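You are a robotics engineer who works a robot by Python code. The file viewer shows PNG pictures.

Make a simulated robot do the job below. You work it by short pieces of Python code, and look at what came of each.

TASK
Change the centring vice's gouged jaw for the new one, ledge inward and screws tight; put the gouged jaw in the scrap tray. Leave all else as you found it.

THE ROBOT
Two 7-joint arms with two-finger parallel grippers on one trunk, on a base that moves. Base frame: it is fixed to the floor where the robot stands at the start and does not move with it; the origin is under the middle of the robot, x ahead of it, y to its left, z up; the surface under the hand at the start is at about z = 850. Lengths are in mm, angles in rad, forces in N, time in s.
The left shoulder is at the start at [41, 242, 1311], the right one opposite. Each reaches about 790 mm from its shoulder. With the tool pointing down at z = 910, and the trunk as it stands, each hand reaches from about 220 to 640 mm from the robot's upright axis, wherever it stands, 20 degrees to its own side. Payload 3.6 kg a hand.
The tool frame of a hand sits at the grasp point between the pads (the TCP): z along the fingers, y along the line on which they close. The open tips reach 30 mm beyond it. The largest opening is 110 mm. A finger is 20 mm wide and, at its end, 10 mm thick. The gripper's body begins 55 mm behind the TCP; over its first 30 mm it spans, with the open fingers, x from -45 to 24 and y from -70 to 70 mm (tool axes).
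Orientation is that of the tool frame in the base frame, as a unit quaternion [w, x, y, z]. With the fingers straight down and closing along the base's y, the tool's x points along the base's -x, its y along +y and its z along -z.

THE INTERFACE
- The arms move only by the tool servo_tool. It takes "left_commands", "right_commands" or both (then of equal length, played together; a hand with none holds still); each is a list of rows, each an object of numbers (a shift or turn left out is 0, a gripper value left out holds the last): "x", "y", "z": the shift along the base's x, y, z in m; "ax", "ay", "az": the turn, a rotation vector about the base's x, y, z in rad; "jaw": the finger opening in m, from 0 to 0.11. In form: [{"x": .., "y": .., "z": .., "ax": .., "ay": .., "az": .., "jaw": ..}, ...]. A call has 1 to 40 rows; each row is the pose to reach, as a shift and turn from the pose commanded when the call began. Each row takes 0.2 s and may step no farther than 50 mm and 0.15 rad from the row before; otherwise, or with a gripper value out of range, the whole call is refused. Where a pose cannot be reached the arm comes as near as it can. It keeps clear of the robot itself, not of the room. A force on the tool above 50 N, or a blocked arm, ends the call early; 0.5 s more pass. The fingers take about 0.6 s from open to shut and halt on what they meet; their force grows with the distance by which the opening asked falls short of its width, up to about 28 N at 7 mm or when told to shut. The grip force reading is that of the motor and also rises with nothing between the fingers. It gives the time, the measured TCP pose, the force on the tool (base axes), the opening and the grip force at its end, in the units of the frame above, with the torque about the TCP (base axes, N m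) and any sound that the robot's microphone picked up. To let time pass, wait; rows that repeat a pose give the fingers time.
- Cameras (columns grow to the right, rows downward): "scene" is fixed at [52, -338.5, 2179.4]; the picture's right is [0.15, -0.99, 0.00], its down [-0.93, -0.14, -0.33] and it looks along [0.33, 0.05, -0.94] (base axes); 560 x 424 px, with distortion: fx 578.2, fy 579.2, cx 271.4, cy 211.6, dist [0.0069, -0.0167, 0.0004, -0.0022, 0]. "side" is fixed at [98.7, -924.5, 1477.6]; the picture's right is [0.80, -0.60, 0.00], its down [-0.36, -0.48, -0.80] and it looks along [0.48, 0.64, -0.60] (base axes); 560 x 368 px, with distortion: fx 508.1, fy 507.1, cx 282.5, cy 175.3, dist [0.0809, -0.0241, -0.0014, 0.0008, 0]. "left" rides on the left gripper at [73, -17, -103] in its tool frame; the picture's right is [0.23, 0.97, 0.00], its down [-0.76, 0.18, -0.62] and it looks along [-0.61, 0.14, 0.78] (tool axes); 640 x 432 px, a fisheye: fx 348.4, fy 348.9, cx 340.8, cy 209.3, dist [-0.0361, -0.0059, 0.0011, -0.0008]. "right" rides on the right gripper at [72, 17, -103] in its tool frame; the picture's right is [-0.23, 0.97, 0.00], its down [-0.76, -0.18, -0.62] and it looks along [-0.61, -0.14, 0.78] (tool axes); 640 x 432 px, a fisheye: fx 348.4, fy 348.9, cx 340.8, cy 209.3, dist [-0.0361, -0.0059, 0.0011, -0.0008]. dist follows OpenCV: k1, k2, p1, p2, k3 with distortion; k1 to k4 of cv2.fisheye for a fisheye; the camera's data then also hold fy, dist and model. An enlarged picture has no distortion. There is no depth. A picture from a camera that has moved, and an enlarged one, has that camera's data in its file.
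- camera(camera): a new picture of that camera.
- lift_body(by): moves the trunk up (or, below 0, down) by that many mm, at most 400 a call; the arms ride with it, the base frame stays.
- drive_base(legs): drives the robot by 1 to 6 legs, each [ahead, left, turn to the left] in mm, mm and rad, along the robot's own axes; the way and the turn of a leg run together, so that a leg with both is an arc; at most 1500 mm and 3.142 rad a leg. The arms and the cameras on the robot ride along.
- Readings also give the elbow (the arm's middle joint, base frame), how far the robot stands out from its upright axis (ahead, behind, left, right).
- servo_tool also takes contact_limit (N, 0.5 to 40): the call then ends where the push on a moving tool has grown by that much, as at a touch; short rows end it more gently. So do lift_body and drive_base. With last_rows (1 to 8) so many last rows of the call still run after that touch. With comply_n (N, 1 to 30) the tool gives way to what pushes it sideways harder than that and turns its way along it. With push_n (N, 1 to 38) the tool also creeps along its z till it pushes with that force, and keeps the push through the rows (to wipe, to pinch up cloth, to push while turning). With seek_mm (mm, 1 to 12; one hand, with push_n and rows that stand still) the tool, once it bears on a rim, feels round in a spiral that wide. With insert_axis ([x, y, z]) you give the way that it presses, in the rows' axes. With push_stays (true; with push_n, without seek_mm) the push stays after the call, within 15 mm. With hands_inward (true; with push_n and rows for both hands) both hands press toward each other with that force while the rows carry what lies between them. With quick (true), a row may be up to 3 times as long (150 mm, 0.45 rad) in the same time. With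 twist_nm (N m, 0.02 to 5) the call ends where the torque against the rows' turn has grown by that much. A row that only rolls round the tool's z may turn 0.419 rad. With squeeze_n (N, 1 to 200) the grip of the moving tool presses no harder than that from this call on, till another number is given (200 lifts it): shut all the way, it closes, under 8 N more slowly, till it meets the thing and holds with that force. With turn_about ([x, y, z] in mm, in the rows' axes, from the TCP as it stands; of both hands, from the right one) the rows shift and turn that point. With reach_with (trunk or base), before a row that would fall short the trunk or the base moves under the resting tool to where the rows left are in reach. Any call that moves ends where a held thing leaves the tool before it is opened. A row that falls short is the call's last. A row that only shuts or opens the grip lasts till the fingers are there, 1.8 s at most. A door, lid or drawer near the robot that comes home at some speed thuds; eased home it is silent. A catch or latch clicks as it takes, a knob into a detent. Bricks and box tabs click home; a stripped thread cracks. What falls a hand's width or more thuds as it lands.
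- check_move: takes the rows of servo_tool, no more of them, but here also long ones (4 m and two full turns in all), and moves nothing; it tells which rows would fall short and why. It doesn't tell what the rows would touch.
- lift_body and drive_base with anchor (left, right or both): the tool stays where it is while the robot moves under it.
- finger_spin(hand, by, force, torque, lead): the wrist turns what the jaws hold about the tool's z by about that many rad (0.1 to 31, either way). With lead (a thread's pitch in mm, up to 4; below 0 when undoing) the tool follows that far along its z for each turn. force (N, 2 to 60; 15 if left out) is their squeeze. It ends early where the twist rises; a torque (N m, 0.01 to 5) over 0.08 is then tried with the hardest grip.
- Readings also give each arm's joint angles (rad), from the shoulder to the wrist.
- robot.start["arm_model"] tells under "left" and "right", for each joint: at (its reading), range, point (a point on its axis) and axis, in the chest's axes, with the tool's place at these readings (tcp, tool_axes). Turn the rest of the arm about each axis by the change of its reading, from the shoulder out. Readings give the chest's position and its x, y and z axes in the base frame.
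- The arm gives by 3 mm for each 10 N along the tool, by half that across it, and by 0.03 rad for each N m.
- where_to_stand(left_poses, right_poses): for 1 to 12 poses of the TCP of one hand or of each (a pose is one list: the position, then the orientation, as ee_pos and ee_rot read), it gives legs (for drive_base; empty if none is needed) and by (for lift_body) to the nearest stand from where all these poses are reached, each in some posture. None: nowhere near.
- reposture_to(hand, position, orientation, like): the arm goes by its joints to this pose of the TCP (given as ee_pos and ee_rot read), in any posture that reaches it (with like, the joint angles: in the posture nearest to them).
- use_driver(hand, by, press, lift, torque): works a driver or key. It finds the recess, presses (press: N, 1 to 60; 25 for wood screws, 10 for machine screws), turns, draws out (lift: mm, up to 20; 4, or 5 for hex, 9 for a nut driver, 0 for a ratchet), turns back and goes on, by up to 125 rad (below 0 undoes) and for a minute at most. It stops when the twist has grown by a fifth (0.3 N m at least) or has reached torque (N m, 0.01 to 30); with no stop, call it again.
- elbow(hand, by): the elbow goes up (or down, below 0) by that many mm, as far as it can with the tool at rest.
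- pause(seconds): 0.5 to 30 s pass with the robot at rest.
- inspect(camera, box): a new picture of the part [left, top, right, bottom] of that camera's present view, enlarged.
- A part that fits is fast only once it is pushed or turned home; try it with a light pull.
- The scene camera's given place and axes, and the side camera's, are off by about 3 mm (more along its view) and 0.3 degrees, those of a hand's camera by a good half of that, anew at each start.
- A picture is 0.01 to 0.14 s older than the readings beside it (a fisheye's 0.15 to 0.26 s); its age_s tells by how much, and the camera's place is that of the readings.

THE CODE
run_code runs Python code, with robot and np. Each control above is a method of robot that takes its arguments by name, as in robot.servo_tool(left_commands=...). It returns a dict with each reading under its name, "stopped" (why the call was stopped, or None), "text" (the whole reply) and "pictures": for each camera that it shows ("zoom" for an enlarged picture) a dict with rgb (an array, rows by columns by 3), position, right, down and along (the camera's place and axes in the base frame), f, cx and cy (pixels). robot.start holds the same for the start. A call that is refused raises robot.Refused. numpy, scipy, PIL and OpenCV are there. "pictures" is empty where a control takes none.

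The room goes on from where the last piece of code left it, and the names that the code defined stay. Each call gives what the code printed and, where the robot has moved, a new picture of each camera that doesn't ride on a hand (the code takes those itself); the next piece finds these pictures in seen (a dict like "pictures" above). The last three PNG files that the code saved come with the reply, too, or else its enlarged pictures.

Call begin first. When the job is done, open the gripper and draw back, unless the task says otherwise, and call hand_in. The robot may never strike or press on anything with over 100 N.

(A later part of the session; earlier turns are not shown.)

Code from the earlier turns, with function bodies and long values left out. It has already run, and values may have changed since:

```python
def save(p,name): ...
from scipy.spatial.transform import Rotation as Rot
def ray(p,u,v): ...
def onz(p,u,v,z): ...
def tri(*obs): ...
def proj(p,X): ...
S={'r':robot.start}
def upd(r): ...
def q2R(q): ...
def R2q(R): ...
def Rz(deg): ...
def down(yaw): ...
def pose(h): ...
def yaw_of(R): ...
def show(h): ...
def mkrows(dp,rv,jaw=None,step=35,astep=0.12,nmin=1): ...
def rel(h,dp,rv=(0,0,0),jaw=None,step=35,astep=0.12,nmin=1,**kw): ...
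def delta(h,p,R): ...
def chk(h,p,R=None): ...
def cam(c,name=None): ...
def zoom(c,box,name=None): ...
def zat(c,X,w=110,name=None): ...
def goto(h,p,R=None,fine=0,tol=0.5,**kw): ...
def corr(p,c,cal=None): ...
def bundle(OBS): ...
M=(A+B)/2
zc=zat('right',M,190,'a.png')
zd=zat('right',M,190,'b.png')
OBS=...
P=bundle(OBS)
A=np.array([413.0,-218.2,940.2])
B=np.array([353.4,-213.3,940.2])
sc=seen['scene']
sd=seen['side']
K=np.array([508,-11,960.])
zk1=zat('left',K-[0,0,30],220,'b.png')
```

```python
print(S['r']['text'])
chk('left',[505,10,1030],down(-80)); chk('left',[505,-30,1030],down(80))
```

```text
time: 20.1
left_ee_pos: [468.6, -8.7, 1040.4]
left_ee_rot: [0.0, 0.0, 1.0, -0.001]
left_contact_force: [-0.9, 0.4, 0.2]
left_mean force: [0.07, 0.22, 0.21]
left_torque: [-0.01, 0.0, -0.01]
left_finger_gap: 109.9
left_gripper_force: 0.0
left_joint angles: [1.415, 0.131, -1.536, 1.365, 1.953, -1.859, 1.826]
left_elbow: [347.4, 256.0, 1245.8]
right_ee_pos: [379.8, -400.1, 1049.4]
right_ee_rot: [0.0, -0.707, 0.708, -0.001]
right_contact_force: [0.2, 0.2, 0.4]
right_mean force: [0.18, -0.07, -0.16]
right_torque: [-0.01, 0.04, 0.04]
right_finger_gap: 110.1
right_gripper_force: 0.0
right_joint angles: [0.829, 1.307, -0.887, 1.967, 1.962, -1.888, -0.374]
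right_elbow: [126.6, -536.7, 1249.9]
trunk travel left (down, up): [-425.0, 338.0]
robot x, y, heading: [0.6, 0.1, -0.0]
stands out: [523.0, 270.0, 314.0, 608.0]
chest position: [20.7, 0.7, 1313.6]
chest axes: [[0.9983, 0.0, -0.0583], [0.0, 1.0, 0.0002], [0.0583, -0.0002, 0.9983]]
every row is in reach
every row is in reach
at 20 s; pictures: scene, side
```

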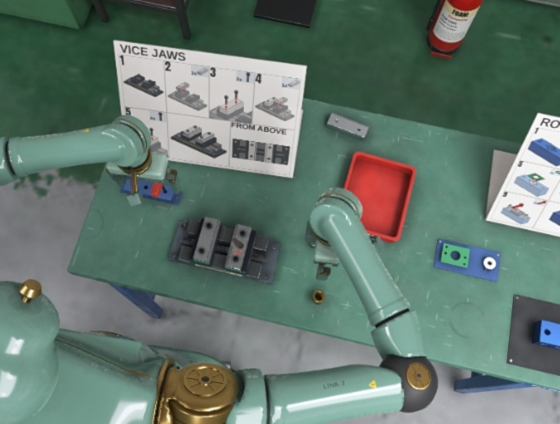

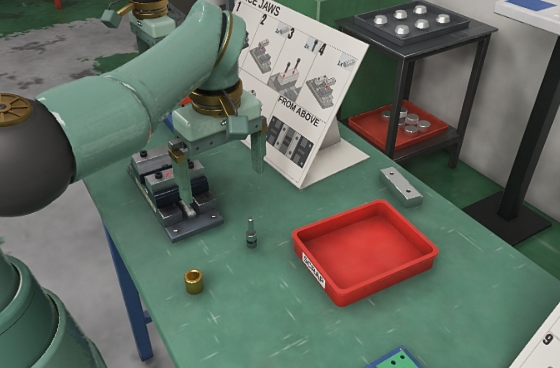

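```python
def settle(t=0.8): upd(robot.pause(seconds=t))
goto('left',[505,15,1030],down(-85)); settle(); show('left')
zk2=zat('left',K-[0,0,30],220,'a.png')
goto('left',[505,-45,1030],down(70)); settle(); show('left')
zk3=zat('left',K-[0,0,30],220,'b.png')
```

```text
left t 23.2 pos [ 505.    15.8 1030. ] yaw -85.13 z [    1.5    -1.4 -1000. ] F [-0.1, -0.7, -1.3] T [-0.02, 0.01, 0.0] gap 109.9 gf 0.1 stop None
left t 24.0 pos [ 504.8   15.5 1030. ] yaw -85.06 z [    2.8     0.1 -1000. ] F [0.1, 0.3, -0.5] T [0.0, -0.01, 0.0] gap 109.9 gf 0.0 stop None
left t 29.4 pos [ 506.4  -46.2 1030. ] yaw 70.05 z [   -5.1     3.8 -1000. ] F [-0.1, -0.1, -0.3] T [-0.01, 0.02, -0.01] gap 109.9 gf 0.0 stop None
left t 30.2 pos [ 506.4  -46.4 1030.1] yaw 70.05 z [   -5.1     3.8 -1000. ] F [0.7, 1.1, 0.1] T [0.03, 0.0, 0.0] gap 109.9 gf 0.1 stop None
at 30 s; pictures: scene, side, a.png, b.png
```

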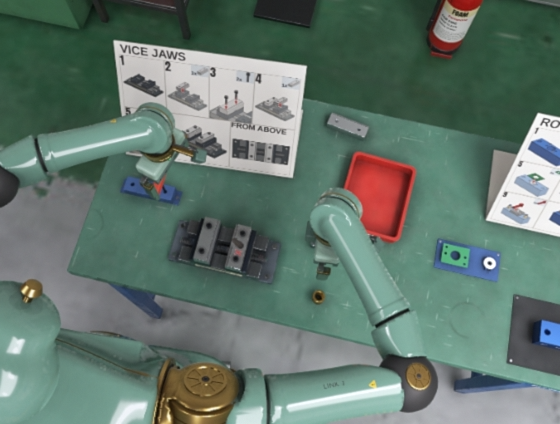

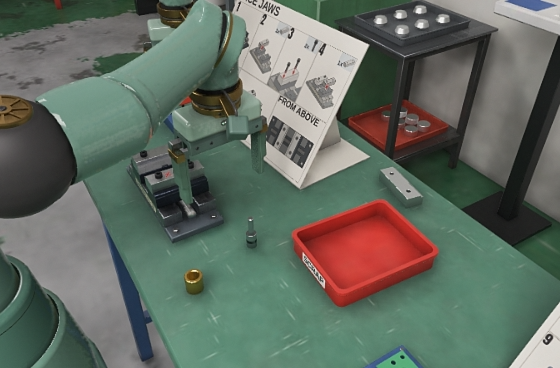

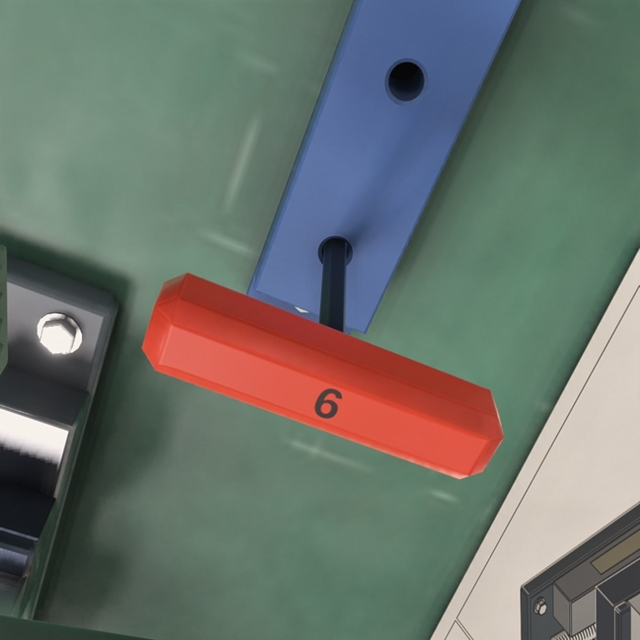

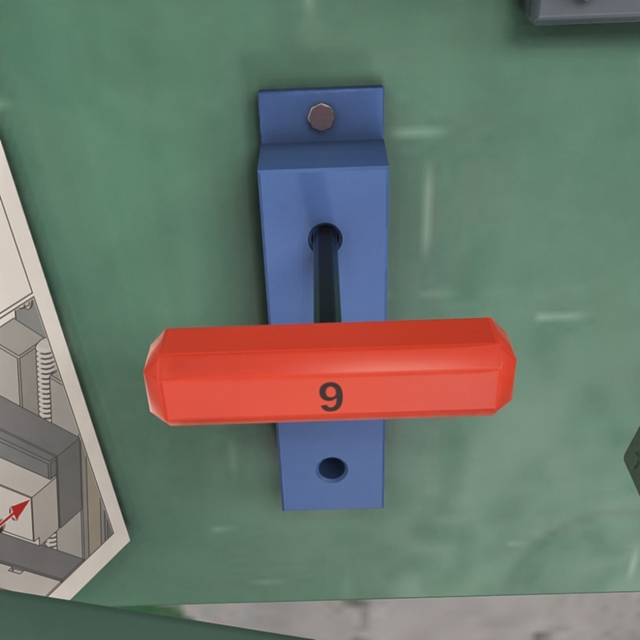

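```python
OBS+=[('left',zk1,'k6',331,394),('left',zk2,'k6',328,403),('left',zk3,'k6',331,397),
('left',zk2,'h1',336,252),('left',zk3,'h1',325,239),
('left',zk1,'h2',493,293),('left',zk2,'h2',406,81),
('left',zk1,'h3',593,324),('left',zk3,'h3',332,468),
('left',zk1,'hb',262,193),('left',zk3,'hb',320,116)]
P=bundle(OBS)
zt=P['k6'][2]
e=[onz(corr(zk3,'left'),u,v,zt) for u,v in[(163,380),(500,370),(168,424),(495,413)]]; print(e)
e2=[onz(corr(zk2,'left'),u,v,zt) for u,v in[(171,323),(492,432),(157,371),(461,478)]]; print(e2)
for E in(e,e2):
    for i in(0,2):
        d=E[i]-E[i+1]; print(np.degrees(np.arctan(d[1]/d[0])),np.linalg.norm(d))
goto('left',[400,-190,1030],down(-5)); goto('left',[375,-205,1005],down(-5)); settle(); show('left')
zl1=zat('left',(A+B)/2,170,'a.png')
print({n:proj(corr(zl1,'left'),P[n]) for n in P if n[0] in 'ABcl'})
```

```text
cal L [-0.22 -1.58 -0.03] [ 2.41 -1.38  0.24] R [ 1.43 -0.68 -0.84] [-1.23  3.23 -3.86]
res mm [-0.45 -0.4  -0.67 -0.5  -0.73 -0.34 -0.32 -0.32 -0.95 -0.75 -0.33 -0.3   0.1   0.56 -0.28  0.54  0.03  0.29  0.18  0.73 -0.44  0.49  0.11  0.59
  0.14  0.66  0.22  0.27  0.22 -0.41  0.28 -0.64  0.18 -0.73  0.28 -0.36  0.44 -0.58  0.34 -0.26  0.21 -0.3   0.2  -0.3   0.04  0.23 -0.17  0.48
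  0.22  0.19  0.34  0.58  0.41  0.46  0.26  0.38  0.08 -0.24  0.11  0.18 -0.06 -0.01  0.05 -0.17 -0.02 -0.01 -0.02  0.01 -0.04  0.04 -0.03 -0.04
 -0.09 -0.18 -0.11  0.18  0.09  0.12  0.09 -0.12]
A [ 413.02 -218.21  940.11]
B [ 353.41 -213.31  940.31]
c_fi [ 433.99 -205.62  932.41]
c_fo [ 431.63 -234.41  932.05]
c_ni [ 334.69 -197.41  932.8 ]
c_no [ 332.54 -225.99  932.67]
h1 [507.91 -11.57 870.47]
h2 [511.71  38.51 870.1 ]
h3 [515.18  74.34 868.44]
hb [505.83 -39.62 845.49]
k6 [507.54 -11.68 958.76]
l_fi [ 434.63 -199.56  927.75]
l_ni [ 334.64 -190.98  927.27]
[array([543.68, -20.29, 958.76]), array([470.41, -13.84, 958.76]), array([545.12,  -8.86, 958.76]), array([471.46,  -2.81, 958.76])]
[array([470.88,  -3.62, 958.76]), array([545.2 ,  -7.29, 958.76]), array([470.13, -15.63, 958.76]), array([543.37, -21.27, 958.76])]
-5.031211580728785 73.5547170667646
-4.698087042995669 73.90314857747923
-2.8293124546120296 74.41255634158743
-4.407126362929646 73.45741510062294
left t 32.9 pos [ 403.4 -182.4 1028.7] yaw -2.41 z [   -0.2   -10.  -1000. ] F [0.6, 0.4, -0.3] T [-0.04, -0.01, 0.01] gap 109.9 gf 0.1 stop None
left t 33.4 pos [ 402.4 -183.5 1027.2] yaw -2.41 z [   -0.2   -10.  -1000. ] F [0.4, 0.1, 0.1] T [0.02, -0.02, 0.0] gap 109.9 gf 0.1 stop None
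left t 34.2 pos [ 402.7 -183.4 1027.3] yaw -2.41 z [   -0.2   -10.  -1000. ] F [0.1, -0.8, 0.0] T [0.01, 0.0, 0.0] gap 109.9 gf 0.1 stop None
{'A': array([330.09, 527.23]), 'B': array([395.5 , 159.18]), 'c_fi': array([388.99, 621.47]), 'c_fo': array([246.55, 584.77]), 'c_ni': array([523.27,  29.35]), 'c_no': array([330.08, -35.79]), 'l_fi': array([419.98, 618.9 ]), 'l_ni': array([565.07,  37.61])}
at 34 s; pictures: scene, side, a.png
```

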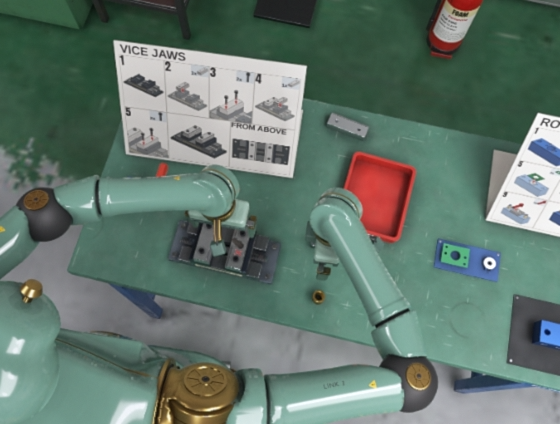

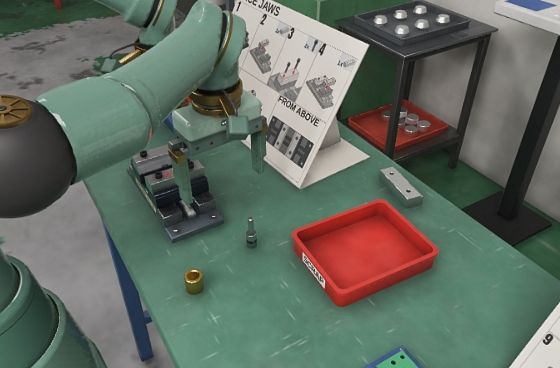

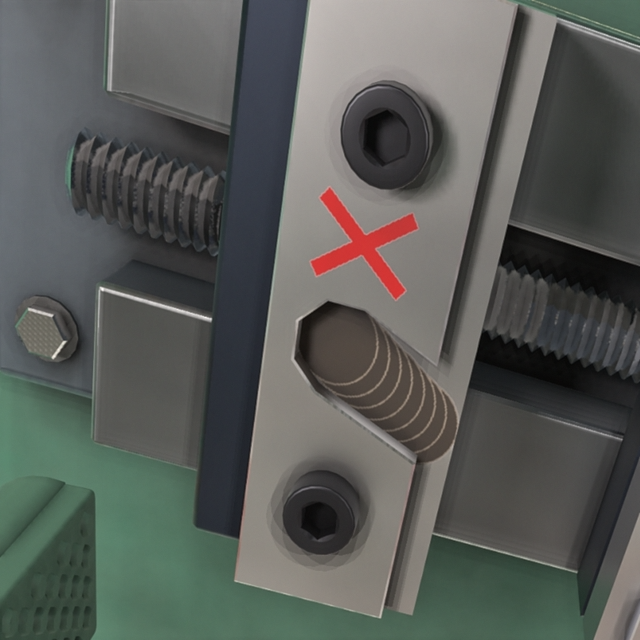

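```python
print(S['r']['text'])
chk('left',[375,-205,1005],down(-5))
chk('left',[353,-213,1045],down(-5))
chk('left',[413,-218,1045],down(-5))
```

```text
time: 34.2
left_ee_pos: [402.7, -183.4, 1027.3]
left_ee_rot: [0.0, 0.021, 1.0, -0.005]
left_contact_force: [0.1, -0.8, 0.0]
left_mean force: [0.13, -0.15, 0.21]
left_torque: [0.01, 0.0, 0.0]
left_finger_gap: 109.9
left_gripper_force: 0.1
left_joint angles: [1.384, -0.407, -1.576, 0.923, 1.904, -1.813, 1.864]
left_elbow: [306.0, 92.0, 1246.2]
right_ee_pos: [379.9, -400.2, 1049.3]
right_ee_rot: [0.0, -0.707, 0.708, -0.001]
right_contact_force: [0.2, 0.8, 0.1]
right_mean force: [-0.21, 0.26, 0.11]
right_torque: [0.0, 0.01, 0.01]
right_finger_gap: 110.1
right_gripper_force: 0.0
right_joint angles: [0.834, 1.309, -0.885, 1.97, 1.969, -1.892, -0.37]
right_elbow: [125.8, -539.0, 1250.8]
trunk travel left (down, up): [-425.0, 338.0]
robot x, y, heading: [0.6, 0.1, -0.0]
stands out: [457.0, 270.0, 312.0, 609.0]
chest position: [22.3, 0.1, 1311.4]
chest axes: [[0.9982, 0.0, -0.0592], [0.0, 1.0, 0.0003], [0.0592, -0.0003, 0.9982]]
left hand would fall short: row 1 (row 1: joint 2 at its end (1 is at the shoulder); short by 40.0 mm and 0.052 rad; no clear posture reaches the last pose from here; it does with the base 0.0 mm ahead and -100.0 to the left; it does with the tool turned by [-0.262, 0.017, 0.0] rad about the base axes; with reach_with the robot looks for a place from which the rows are in reach)
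left hand would fall short: row 1, 2 (row 1: joint 2 at its end (1 is at the shoulder); short by 27.0 mm and 0.017 rad; no clear posture reaches the last pose from here; it does with the base -71.0 mm ahead and -71.0 to the left; it does with the tool turned by [-0.262, 0.017, 0.0] rad about the base axes; with reach_with the robot looks for a place from which the rows are in reach)
left hand would fall short: row 1 (row 1: joint 2 at its end (1 is at the shoulder); short by 40.0 mm and 0.052 rad; no clear posture reaches the last pose from here; it does with the base 0.0 mm ahead and -100.0 to the left; it does with the tool turned by [-0.192, -0.175, 0.0] rad about the base axes; with reach_with the robot looks for a place from which the rows are in reach)
at 34 s; pictures: scene, side
```

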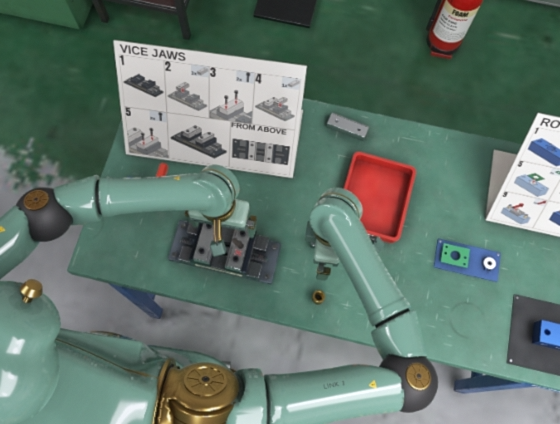

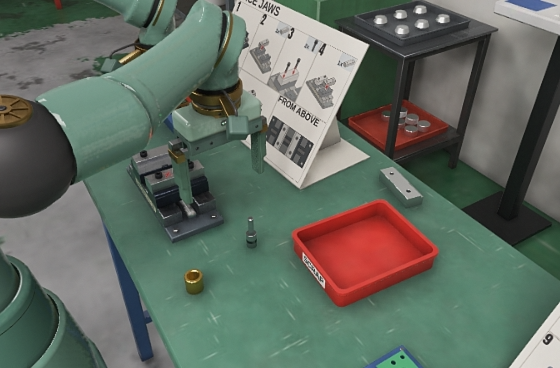

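```python
OBS+=[('left',zl1,'A',319,519),('left',zl1,'B',385,135),('left',zl1,'c_fo',235,581),('left',zl1,'c_fi',381,617),('left',zl1,'l_fi',413,615)]
P=bundle(OBS)
goto('left',[440,-20,1060],down(-5)); settle(); show('left')
def PQ(p,R): return [float(v) for v in list(p)+R2q(R)]
NJ=np.array([758,-430,865])
print(robot.where_to_stand(left_poses=[PQ([413,-218,1040],down(-5)),PQ([353,-213,1040],down(-5)),PQ([508,-12,950],down(-5))],right_poses=[PQ([383,-216,925],down(-5)),PQ(NJ+[0,0,15],down(75)),PQ(NJ+[0,0,100],down(75))]))
print(robot.where_to_stand(right_poses=[PQ(NJ+[0,0,15],down(75)),PQ(NJ+[0,0,100],down(75))]))
chk('right',NJ+[0,0,100],down(75))
```

```text
cal L [-3.34  0.09  2.65] [ 4.1  -3.87  3.56] R [ 1.56 -0.45 -3.98] [-0.72  1.99 -2.06]
res mm [-0.57 -0.33 -0.77 -0.38 -0.78 -0.26 -0.47 -0.28 -0.92 -0.72 -0.47 -0.21  0.05  0.5  -0.34  0.49 -0.07  0.29  0.14  0.64 -0.48  0.5   0.1   0.56
  0.08  0.59  0.23  0.28  0.33 -0.37  0.36 -0.67  0.23 -0.78  0.42 -0.31  0.39 -0.66  0.36 -0.3   0.35 -0.27  0.21 -0.31  0.17  0.11 -0.07  0.38
  0.28  0.11  0.32  0.63  0.39  0.56  0.29  0.46  0.11 -0.19 -0.23  0.24 -0.31 -0.31 -0.13  0.03 -0.11 -0.03 -0.11  0.02 -0.3   0.25 -0.21 -0.28
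 -0.1  -0.2  -0.13  0.2   0.06  0.09  0.07 -0.09  0.34  0.2   0.23 -0.1   0.17 -0.15  0.34  0.14  0.36  0.05]
A [ 412.96 -218.39  943.61]
B [ 353.46 -213.38  943.76]
c_fi [ 433.91 -205.87  935.94]
c_fo [ 431.59 -234.56  935.55]
c_ni [ 334.75 -197.38  936.2 ]
c_no [ 332.57 -225.88  935.98]
h1 [508.1  -11.64 877.74]
h2 [511.74  36.79 877.67]
h3 [515.38  71.84 874.91]
hb [506.02 -38.38 852.91]
k6 [507.68 -11.47 962.39]
l_fi [ 434.58 -199.83  931.34]
l_ni [ 334.71 -190.94  930.73]
left t 35.6 pos [ 438.5  -18.7 1062.9] yaw -4.70 z [    2.     -0.1 -1000. ] F [-0.2, 0.1, 0.3] T [0.0, -0.02, 0.0] gap 109.9 gf 0.1 stop None
left t 36.4 pos [ 438.5  -19.  1062.9] yaw -4.82 z [    2.3     5.9 -1000. ] F [0.6, -0.2, 0.6] T [0.03, 0.0, -0.01] gap 109.9 gf 0.2 stop None
{'stopped': None, 'text': 'legs: [[75.0, -300.0, 0.0], [0.0, 0.0, 0.524]]\nby: -100.0', 'legs': [[75.0, -300.0, 0.0], [0.0, 0.0, 0.524]], 'by': -100.0, 'pictures': {}}
{'stopped': None, 'text': 'legs: [[150.0, -150.0, 0.0], [0.0, 0.0, 0.524]]\nby: -100.0', 'legs': [[150.0, -150.0, 0.0], [0.0, 0.0, 0.524]], 'by': -100.0, 'pictures': {}}
right hand would fall short: row 5, 6, 7, 8 (row 5: the arm is stretched; short by 13.0 mm and 0.0 rad; no clear posture reaches the last pose from here; it does with the base 200.0 mm ahead and 0.0 to the left and the trunk moved by -150.0; with reach_with the robot looks for a place from which the rows are in reach)
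at 36 s; pictures: scene, side
```

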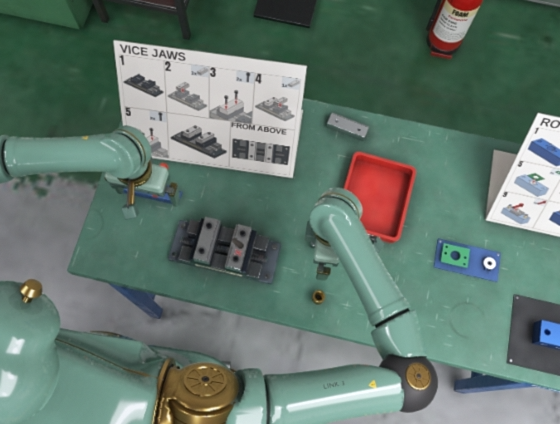

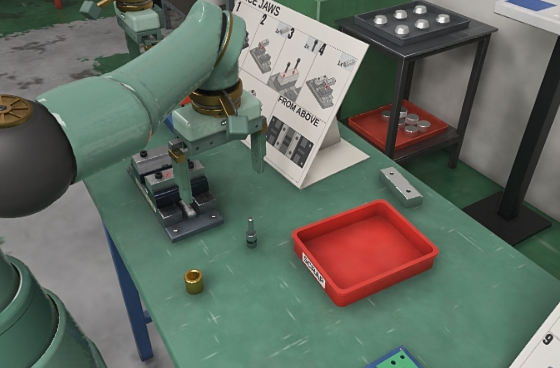

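```python
sc=seen['scene'];sd=seen['side']
print([onz(sc,u,v,850) for u,v in[(69,272),(300,324),(560,378),(122,128),(310,98),(530,133)]])
print([onz(sd,u,v,850) for u,v in[(100,218),(175,367)]])
print('leg foot',onz(sd,146,358,0),onz(sc,152,312,0),onz(sc,462,385,0))
goto('right',[330,-400,1100],down(175)); settle()
pr=cam('right','a.png')
goto('right',[330,-400,1100],Rot.from_euler('y',25,degrees=True)*down(165)); settle()
pr2=cam('right','b.png')
```

```text
[array([297.44, 178.02, 850.  ]), array([ 257.14, -373.94,  850.  ]), array([ 224.66, -960.59,  850.  ]), array([683.88, 143.16, 850.  ]), array([ 842.57, -322.69,  850.  ]), array([ 825.33, -894.16,  850.  ])]
[array([ 253.68, -156.34,  850.  ]), array([ 223.17, -513.68,  850.  ])]
leg foot [331.97 128.84   0.  ] [350.87 159.93   0.  ] [  258.2 -1005.7     0. ]
right t 39.3 pos [ 331.1 -399.  1101.2] yaw 175.07 z [    2.1     1.9 -1000. ] F [-0.7, 0.3, 0.5] T [0.03, 0.01, -0.02] gap 110.1 gf 0.0 stop None
right t 41.4 pos [ 329.6 -399.6 1100.3] yaw 163.72 z [-424.9    2.2 -905.3] F [0.0, -0.7, 0.7] T [0.05, -0.01, -0.01] gap 110.1 gf 0.1 stop None
at 42 s; pictures: scene, side, a.png, b.png
```

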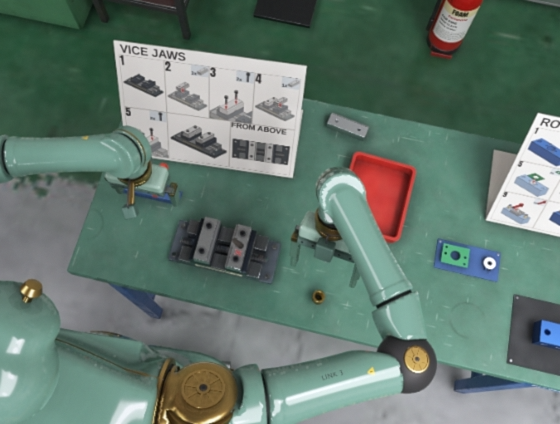

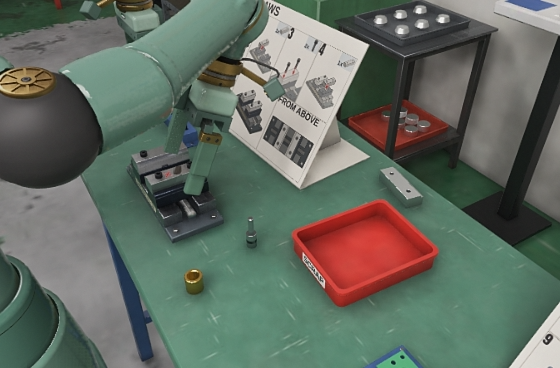

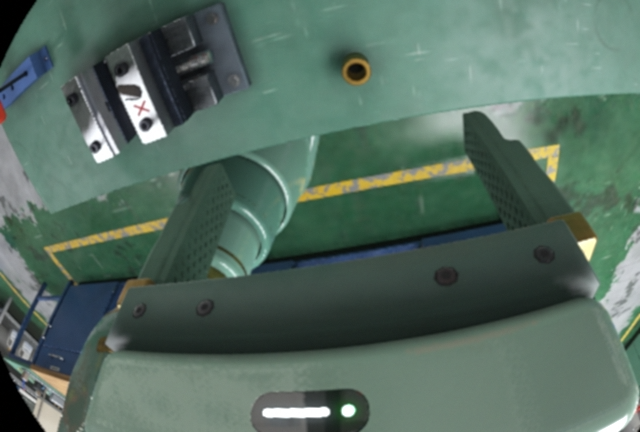

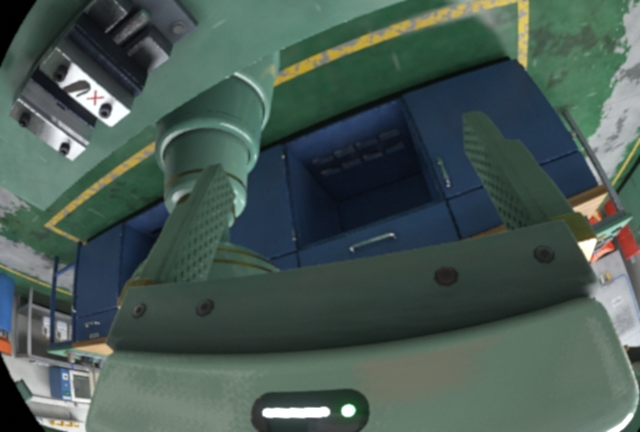

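```python
q=corr(pr2,'right')
print('cabinet foot',[onz(q,u,v,0) for u,v in[(400,97),(512,60),(282,142),(80,240)]])
print('yellow',[onz(q,u,v,0) for u,v in[(400,32),(290,72)]])
for u,v in[(158,125),(160,160),(165,190),(271,100),(262,150),(247,185),(245,205),(280,60)]:
    o,d=ray(q,u,v); t=-(o[:2]@d[:2])/(d[:2]@d[:2]); X=o+t*d; print((u,v),X,np.linalg.norm(X[:2]))
z=zoom('right',[100,40,360,300],'a.png')
z=zoom('side',[0,150,250,368],'b.png')
```

```text
cabinet foot [array([-815.6 , -421.41,    0.  ]), array([ -867.49, -1045.68,     0.  ]), array([-744.75,  204.25,    0.  ]), array([-522.15, 2009.87,    0.  ])]
yellow [array([-449.89, -543.85,    0.  ]), array([-387.64,  -64.12,    0.  ])]
(158, 125) [104.33  68.87 589.88] 125.01208679646297
(160, 160) [ 87.19  61.43 688.33] 106.66034418396794
(165, 190) [ 70.43  52.91 761.81] 88.08768927863868
(271, 100) [ -79.35 -138.32  505.06] 159.46630739352008
(262, 150) [ -69.38 -107.36  661.47] 127.824827889231
(247, 185) [-53.28 -72.04 748.31] 89.59786122543782
(245, 205) [-49.95 -65.97 796.5 ] 82.74813230537791
(280, 60) [ -86.66 -174.62  348.51] 194.93758101580693
at 42 s; pictures: a.png, b.png
```

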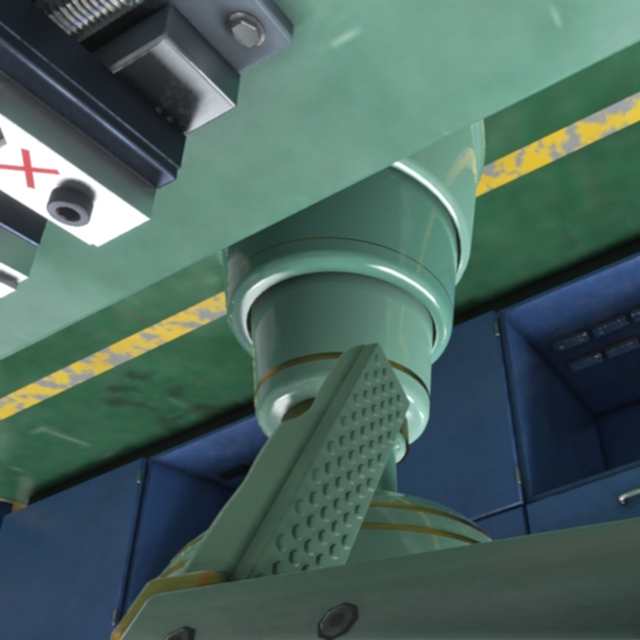

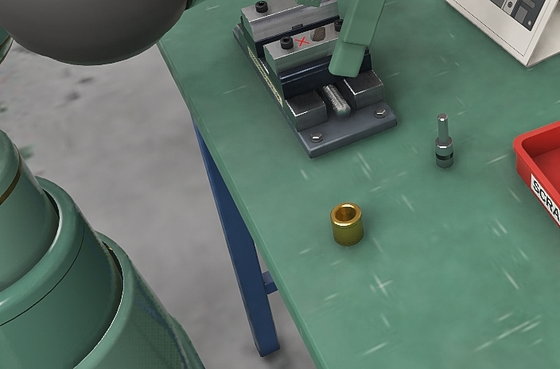

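```python
goto('right',[350,-380,1190],down(45)); 
goto('left',[400,60,1190],down(-20)); 
r=upd(robot.drive_base(legs=[[60,-310,0],[0,0,0.524]])); print(r['text'])
```

```text
right t 46.1 pos [ 350.5 -380.7 1188.3] yaw 44.77 z [    0.8    -1.8 -1000. ] F [0.9, 0.0, 0.2] T [-0.02, -0.01, 0.0] gap 110.1 gf 0.0 stop None
left t 47.6 pos [ 400.2   58.1 1189.4] yaw -20.04 z [   -2.7    -3.6 -1000. ] F [-0.4, 0.6, 0.3] T [0.0, 0.03, -0.01] gap 109.9 gf 0.0 stop None
time: 51.5
left_ee_pos: [376.5, -56.5, 1189.3]
left_ee_rot: [-0.001, -0.09, 0.996, -0.002]
left_contact_force: [-0.6, -0.4, 0.3]
left_torque: [0.01, -0.03, -0.03]
left_finger_gap: 109.9
left_gripper_force: 0.0
left_joint angles: [1.735, 0.412, -1.477, 1.845, 2.402, -2.059, 1.791]
left_elbow: [181.3, 153.7, 1347.2]
right_ee_pos: [554.6, -461.2, 1188.9]
right_ee_rot: [0.001, -0.611, 0.792, 0.0]
right_contact_force: [-0.5, -0.4, -0.3]
right_torque: [0.02, 0.02, 0.0]
right_finger_gap: 110.1
right_gripper_force: 0.1
right_joint angles: [1.482, 1.4, -1.169, 2.117, 2.501, -2.265, 0.759]
right_elbow: [440.7, -719.0, 1309.9]
trunk travel left (down, up): [-426.0, 337.0]
robot x, y, heading: [57.8, -308.5, 0.526]
stands out: [460.0, 310.0, 397.0, 614.0]
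chest position: [81.1, -299.3, 1312.8]
chest axes: [[0.8621, 0.5034, -0.0587], [-0.5042, 0.8636, 0.0006], [0.051, 0.0291, 0.9983]]
at 51 s; pictures: scene, side
```

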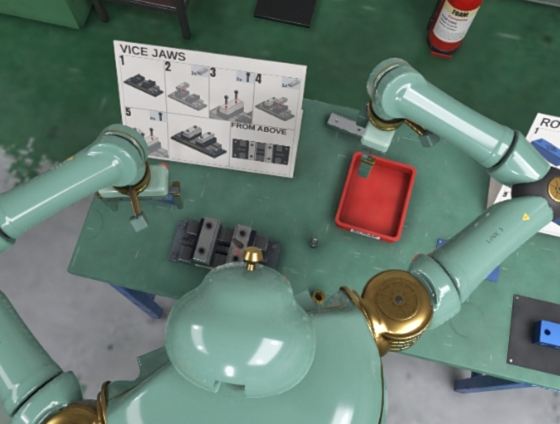

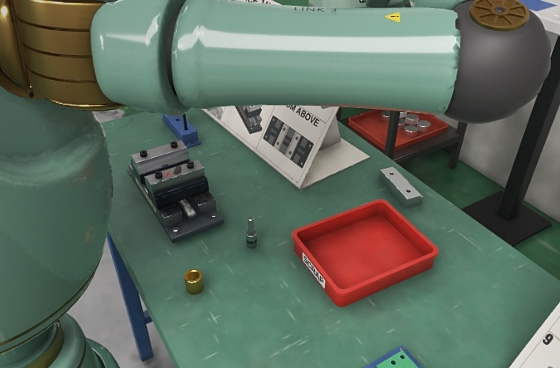

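```python
for p,y in [([413,-218,1040],0),([353,-213,1040],0),([353,-213,1040],60),([508,-12,950],-5)]: chk('left',p,down(y))
for p,y in [([383,-216,925],-5),([383,-216,925],175),(NJ+[0,0,15],75),(NJ+[0,0,100],75),([520,-230,880],-5),([585,-510,890],-5)]: chk('right',p,down(y))
```

```text
every row is in reach
every row is in reach
every row is in reach
every row is in reach
every row is in reach
every row is in reach
every row is in reach
every row is in reach
every row is in reach
every row is in reach
at 51 s; pictures: scene, side
```

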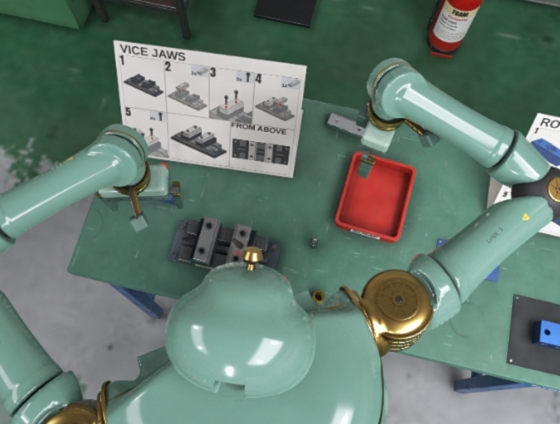

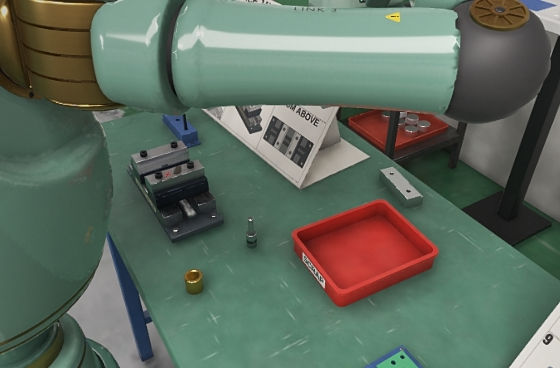

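```python
def go(h,p,R=None,n=3,tol=0.5,rtol=0.004,**kw):
    dp,rv=delta(h,p,R); r=rel(h,dp,rv,**kw)
    if r['stopped']: show(h); print(r['text']); return r
    if 'short' in r['text']: print([l for l in r['text'].split('\n') if 'short' in l])
    settle(0.5)
    for i in range(n):
        dp,rv=delta(h,p,R)
        if np.linalg.norm(dp)<tol and np.linalg.norm(rv)<rtol: break
        if np.linalg.norm(dp)>8: print('far off',dp); break
        r=rel(h,dp,rv,nmin=2); 
        if r['stopped']: break
        settle(0.5)
    show(h); return r
M=(A+B)/2
go('left',[385,-200,1060],down(0),n=0)
go('left',[365,-215,1000],down(0),n=1); v1=zat('left',M,180,'a.png')
go('left',[385,-235,1000],down(90),n=1); v2=zat('left',M,180,'b.png')
go('left',[385,-205,1000],down(0),n=0)
go('left',[385,-200,1000],down(-80),n=1); v3=zat('left',M,180,'c.png')
for v in(v1,v2,v3): print({n:proj(corr(v,'left'),P[n]) for n in P if n[0] in 'ABc'})
```

```text
left t 53.6 pos [ 384.5 -200.2 1059.6] yaw -0.23 z [   -0.    -4. -1000.] F [-0.2, -0.1, -0.5] T [-0.01, 0.01, 0.0] gap 109.9 gf 0.0 stop None
left t 56.2 pos [ 365.  -214.9 1000.3] yaw -0.23 z [   -4.    -2. -1000.] F [0.6, 0.1, 0.3] T [0.0, 0.03, 0.0] gap 109.9 gf 0.1 stop None
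left t 60.8 pos [ 384.4 -235.4  999.6] yaw 90.00 z [    1.4     4.2 -1000. ] F [0.1, -0.9, 0.6] T [-0.01, 0.01, 0.01] gap 109.9 gf 0.1 stop None
left t 64.6 pos [ 385.9 -204.4 1000.6] yaw 0.11 z [   -2.    -4. -1000.] F [0.1, -1.3, 0.0] T [-0.07, 0.0, -0.02] gap 109.9 gf 0.0 stop None
left t 69.3 pos [ 384.7 -199.7  999.8] yaw -80.02 z [    2.8     0.2 -1000. ] F [-0.3, -0.3, -0.4] T [0.0, 0.0, 0.0] gap 109.9 gf 0.0 stop None
{'A': array([280.66, 476.95]), 'B': array([394.38, 149.12]), 'c_fi': array([327.98, 552.  ]), 'c_fo': array([177.75, 514.43]), 'c_ni': array([540.42,  22.56]), 'c_no': array([339.54, -44.95])}
{'A': array([141.37, 274.56]), 'B': array([510.31, 379.57]), 'c_fi': array([  7.4 , 294.55]), 'c_fo': array([ 33.83, 123.06]), 'c_ni': array([578.81, 452.68]), 'c_no': array([654.14, 313.94])}
{'A': array([503.2 , 410.79]), 'B': array([152.25, 248.05]), 'c_fi': array([648.38, 368.21]), 'c_fo': array([552.08, 492.39]), 'c_ni': array([61.4 , 74.79]), 'c_no': array([  4.94, 246.96])}
at 69 s; pictures: scene, side, a.png, b.png, c.png
```

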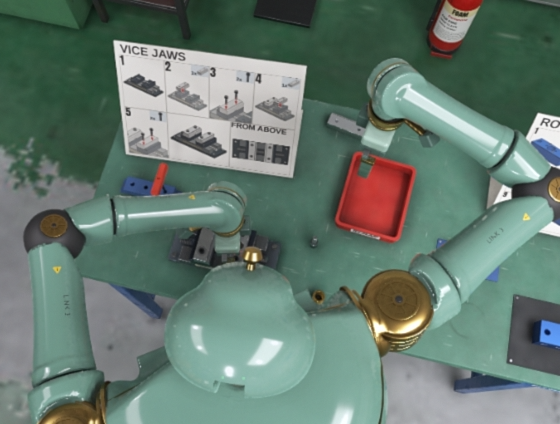

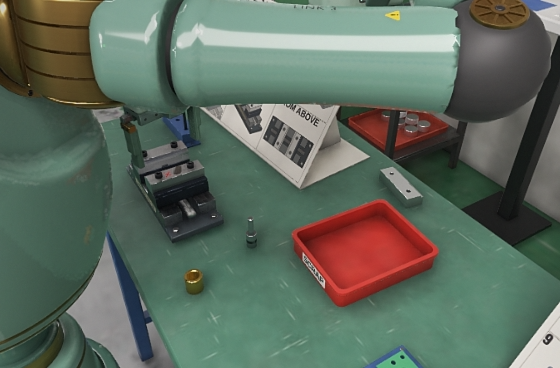

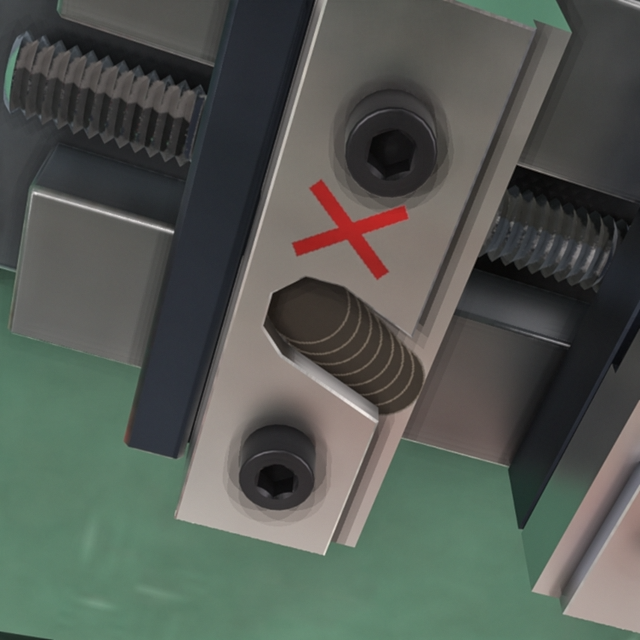

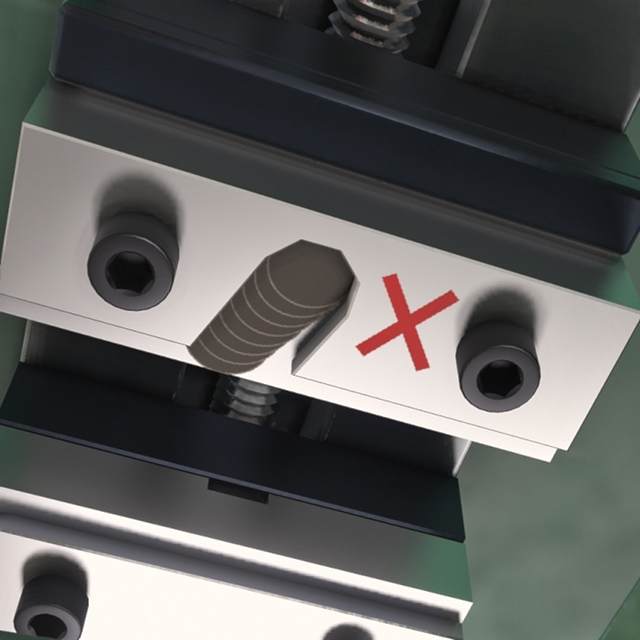

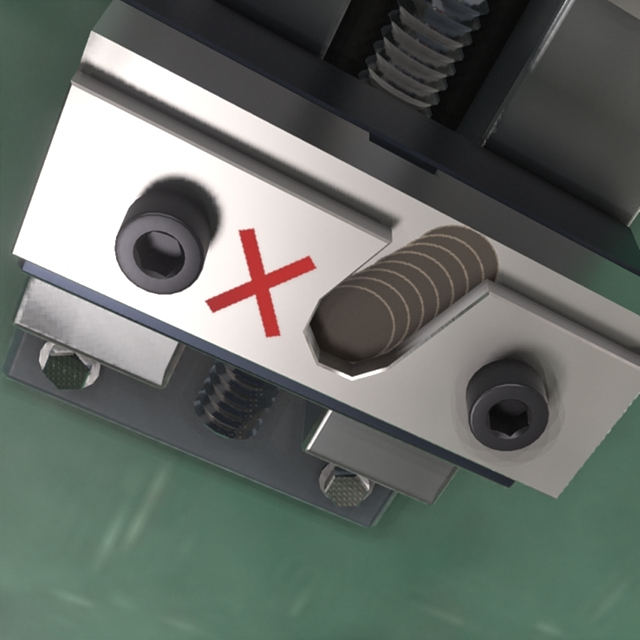

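```python
OBS2=[('left',v1,'A',276,480),('left',v1,'B',390,154),('left',v1,'c_fo',176,517),('left',v1,'c_fi',325,555),('left',v1,'c_ni',536,27),
('left',v2,'A',130,272),('left',v2,'B',499,379),('left',v2,'c_fo',22,124),('left',v2,'c_ni',567,450),
('left',v3,'A',508,417),('left',v3,'B',158,254),('left',v3,'c_fo',557,497),('left',v3,'c_ni',72,84),('left',v3,'c_no',12,254)]
OBS2=[(c,p,'L'+n,u,v) for c,p,n,u,v in OBS2]
P=bundle(OBS+OBS2)
print(np.linalg.norm(P['LA']-P['LB']))
go('left',[440,-100,1050],down(-40),n=0)
go('left',[505,5,1020],down(-85),n=0); k1=zat('left',K-[0,0,30],220,'a.png')
go('left',[490,-12,1020],down(-5),n=0); k2=zat('left',K-[0,0,30],220,'b.png')
go('left',[505,-35,1020],down(70),n=0); k3=zat('left',K-[0,0,30],220,'c.png')
for v in(k1,k2,k3): print({n:proj(corr(v,'left'),P[n]) for n in P if n[0] in 'hk'})
```

```text
cal L [-2.85  0.52  2.26] [ 5.63 -5.41  3.68] R [ 1.6  -0.45 -4.13] [-0.62  1.94 -2.38]
res mm [-0.56 -0.36 -0.74 -0.45 -0.78 -0.26 -0.44 -0.28 -0.92 -0.72 -0.44 -0.21  0.07  0.51 -0.29  0.5  -0.07  0.3   0.14  0.66 -0.47  0.5   0.1   0.57
  0.08  0.61  0.23  0.28  0.31 -0.37  0.33 -0.64  0.22 -0.77  0.39 -0.32  0.39 -0.65  0.36 -0.29  0.31 -0.28  0.21 -0.31  0.14  0.12 -0.08  0.4
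  0.26  0.14  0.38  0.6   0.38  0.55  0.29  0.43  0.11 -0.2  -0.3   0.23 -0.49 -0.4  -0.31  0.12 -0.16 -0.04 -0.16  0.03 -0.31  0.26 -0.22 -0.29
 -0.09 -0.18 -0.11  0.18  0.05  0.08  0.06 -0.08  0.28  0.19  0.12  0.02  0.15 -0.19  0.27  0.1   0.29  0.01 -0.03  0.42 -0.05  0.49 -0.01  0.55
  0.    0.   -0.4   0.8   0.27 -0.19  0.51 -0.2   0.33 -0.24  0.55 -0.21 -0.02 -0.21  0.06 -0.28 -0.03 -0.27 -0.24 -0.61  0.    0.  ]
A [ 412.97 -218.36  943.69]
B [ 353.41 -213.34  943.83]
LA [ 414.29 -218.78  943.86]
LB [ 354.59 -213.53  944.01]
Lc_fi [ 3987.56   437.49 -3286.61]
Lc_fo [ 432.8  -234.56  936.07]
Lc_ni [ 336.1  -197.61  935.99]
Lc_no [ -469.96 -3439.29 -4794.97]
c_fi [ 433.93 -205.82  936.04]
c_fo [ 431.61 -234.54  935.67]
c_ni [ 334.74 -197.39  936.33]
c_no [ 332.56 -225.9   936.1 ]
h1 [508.09 -11.63 878.04]
h2 [511.78  36.85 877.89]
h3 [515.33  71.88 875.33]
hb [506.02 -38.42 853.36]
k6 [507.66 -11.37 962.61]
l_fi [ 434.6  -199.78  931.44]
l_ni [ 334.7  -190.95  930.84]
59.93167581847363
left t 71.4 pos [ 439.3  -99.9 1047.9] yaw -39.99 z [   -2.6    -1.2 -1000. ] F [-0.2, 0.0, 0.1] T [0.01, 0.0, -0.04] gap 109.9 gf 0.0 stop None
left t 73.7 pos [ 505.1    5.1 1021.8] yaw -84.89 z [   -2.7    -3.  -1000. ] F [-1.3, -0.3, 0.1] T [0.02, -0.04, -0.01] gap 109.9 gf 0.0 stop None
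left t 77.0 pos [ 490.6  -12.4 1019.4] yaw -5.27 z [   -1.8     4.1 -1000. ] F [0.0, -0.4, 0.1] T [0.03, 0.0, 0.03] gap 109.9 gf 0.2 stop None
left t 80.0 pos [ 505.1  -35.3 1020.5] yaw 70.30 z [   -2.8     0.5 -1000. ] F [0.2, -0.4, 0.0] T [0.03, 0.04, 0.06] gap 109.9 gf 0.0 stop None
{'h1': array([332.52, 253.04]), 'h2': array([408.53,  68.16]), 'h3': array([479.54, -97.62]), 'hb': array([300.86, 303.69]), 'k6': array([325.64, 402.99])}
{'h1': array([324.86, 245.87]), 'h2': array([495.81, 282.27]), 'h3': array([610.83, 306.79]), 'hb': array([233.96, 195.17]), 'k6': array([325.71, 399.49])}
{'h1': array([325.34, 237.3 ]), 'h2': array([331.94, 390.92]), 'h3': array([333.12, 478.42]), 'hb': array([321.11, 108.36]), 'k6': array([329.06, 399.85])}
at 80 s; pictures: scene, side, a.png, b.png, c.png
```

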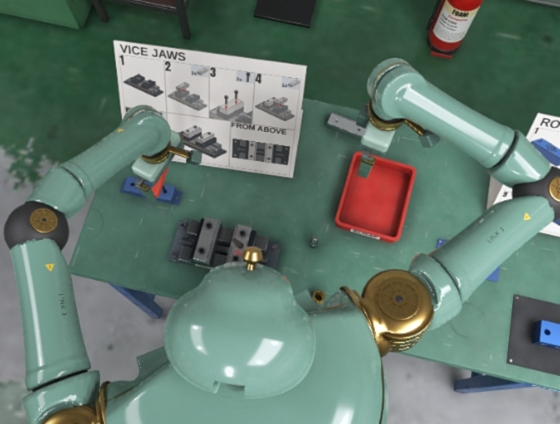

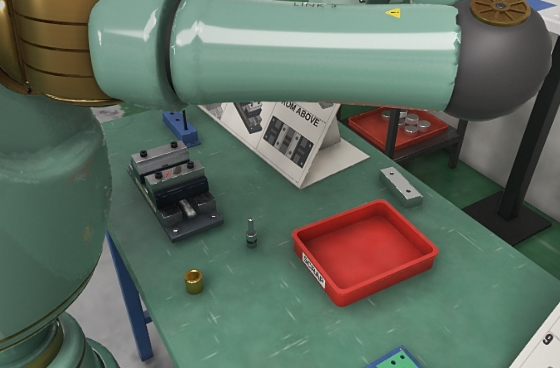

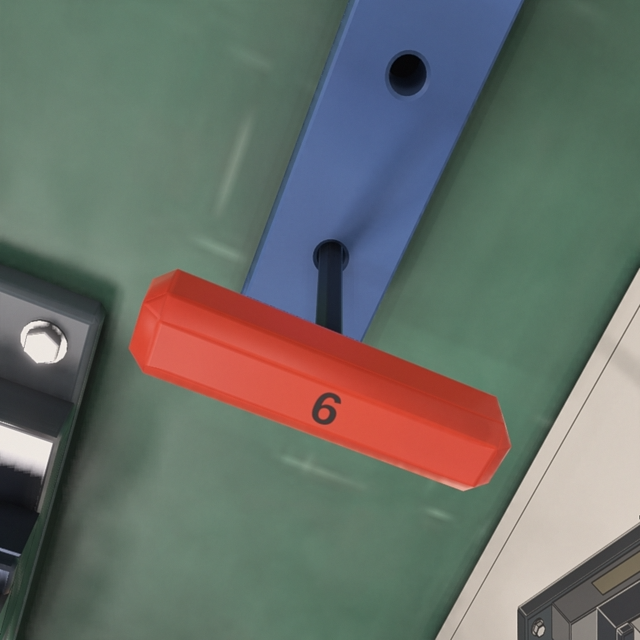

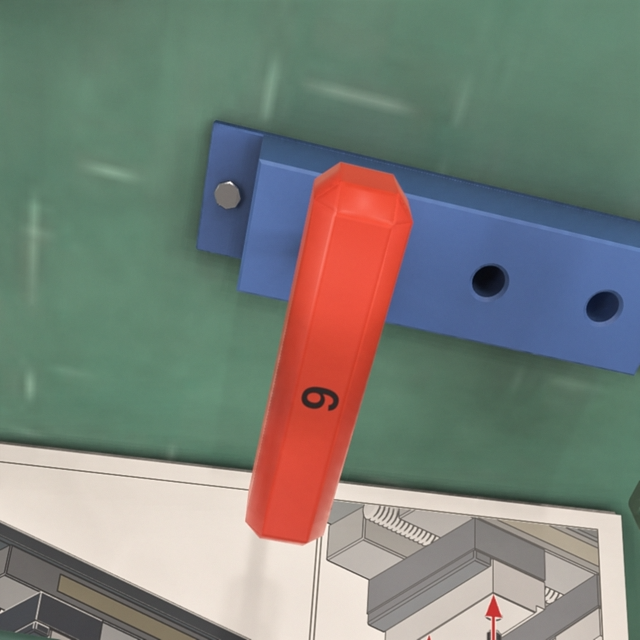

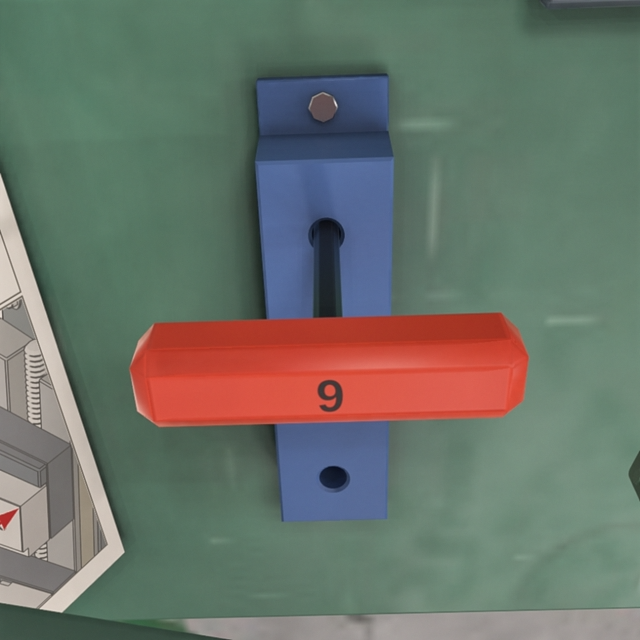

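```python
OBS2=[o for o in OBS2 if o[2] not in('Lc_fi','Lc_no')]
OBS2+=[('left',k1,'Lk6',326,408),('left',k2,'Lk6',319,398),('left',k3,'Lk6',330,396),('left',k1,'Lh1',331,256),('left',k3,'Lh1',327,235),('left',k1,'Lh2',408,74),('left',k2,'Lh2',490,281),('left',k2,'Lh3',604,306),('left',k3,'Lh3',334,479),('left',k2,'Lhb',227,195),('left',k3,'Lhb',323,107)]
P=bundle(OBS+OBS2)
zt=P['Lk6'][2]
e=np.array([onz(corr(k3,'left'),u,v,zt) for u,v in[(149,378),(512,368),(158,426),(505,416)]]); print(e,e.mean(0))
KC=np.array([P['Lk6'][0],P['Lk6'][1],0])
go('left',[KC[0],KC[1],1010],down(-4.7),jaw=50,n=0)
go('left',[KC[0],KC[1],955],down(-4.7),step=15,n=3)
cam('left','a.png'); zoom('side',[140,85,233,146],'b.png')
```

```text
cal L [-3.14  0.37  2.25] [ 4.68 -4.02  4.05] R [ 1.59 -0.46 -4.03] [-0.65  1.98 -2.37]
res mm [-0.56 -0.35 -0.73 -0.44 -0.77 -0.26 -0.44 -0.28 -0.92 -0.72 -0.44 -0.21  0.06  0.51 -0.3   0.51 -0.07  0.3   0.14  0.66 -0.47  0.5   0.1   0.57
  0.08  0.61  0.23  0.28  0.31 -0.37  0.32 -0.65  0.22 -0.77  0.39 -0.32  0.39 -0.65  0.36 -0.29  0.31 -0.28  0.21 -0.31  0.14  0.13 -0.08  0.4
  0.26  0.14  0.37  0.6   0.39  0.54  0.29  0.44  0.11 -0.2  -0.29  0.24 -0.46 -0.39 -0.28  0.1  -0.22 -0.05 -0.22  0.05 -0.36  0.3  -0.26 -0.33
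 -0.12 -0.24 -0.15  0.23  0.03  0.04  0.03 -0.04  0.28  0.18  0.11 -0.01  0.14 -0.17  0.28  0.1   0.29  0.01 -0.01  0.44 -0.01  0.49 -0.    0.58
 -0.37  0.79  0.32 -0.21  0.55 -0.22  0.38 -0.27  0.58 -0.22  0.01 -0.21  0.1  -0.25 -0.01 -0.28 -0.21 -0.59 -0.38 -0.02  0.25  0.18 -0.27 -0.16
 -0.24 -0.06 -0.24  0.05 -0.07 -0.09 -0.08  0.09  0.25  0.44  0.31 -0.45  0.17  0.22  0.18 -0.2 ]
A [ 412.97 -218.36  943.59]
B [ 353.42 -213.34  943.72]
LA [ 414.27 -218.82  943.87]
LB [ 354.62 -213.53  944.04]
Lc_fo [ 432.76 -234.58  936.05]
Lc_ni [ 336.15 -197.61  936.02]
Lh1 [507.73 -12.37 878.33]
Lh2 [512.26  35.5  876.42]
Lh3 [514.41  68.98 878.74]
Lhb [505.06 -39.91 857.24]
Lk6 [507.66 -12.51 962.69]
c_fi [ 433.93 -205.82  935.94]
c_fo [ 431.61 -234.53  935.56]
c_ni [ 334.74 -197.39  936.22]
c_no [ 332.56 -225.9   936.  ]
h1 [508.09 -11.61 877.82]
h2 [511.82  36.91 877.69]
h3 [515.34  71.97 875.04]
hb [505.94 -38.37 853.01]
k6 [507.66 -11.39 962.57]
l_fi [ 434.6  -199.78  931.33]
l_ni [ 334.7  -190.95  930.74]
[[542.51 -20.73 962.69]
 [471.21 -14.25 962.69]
 [543.36  -9.5  962.69]
 [472.51  -3.25 962.69]] [507.4  -11.93 962.69]
left t 83.1 pos [ 508.6  -11.8 1009.1] yaw -4.93 z [   -2.2    -3.9 -1000. ] F [0.6, 0.3, -0.2] T [0.0, 0.02, 0.01] gap 50.4 gf 0.0 stop None
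left t 88.2 pos [507.4 -11.9 954.4] yaw -4.24 z [    3.9    -2.1 -1000. ] F [0.4, 0.1, -0.4] T [0.03, -0.01, -0.01] gap 50.4 gf 0.0 stop None
at 88 s; pictures: scene, side, a.png, b.png
```

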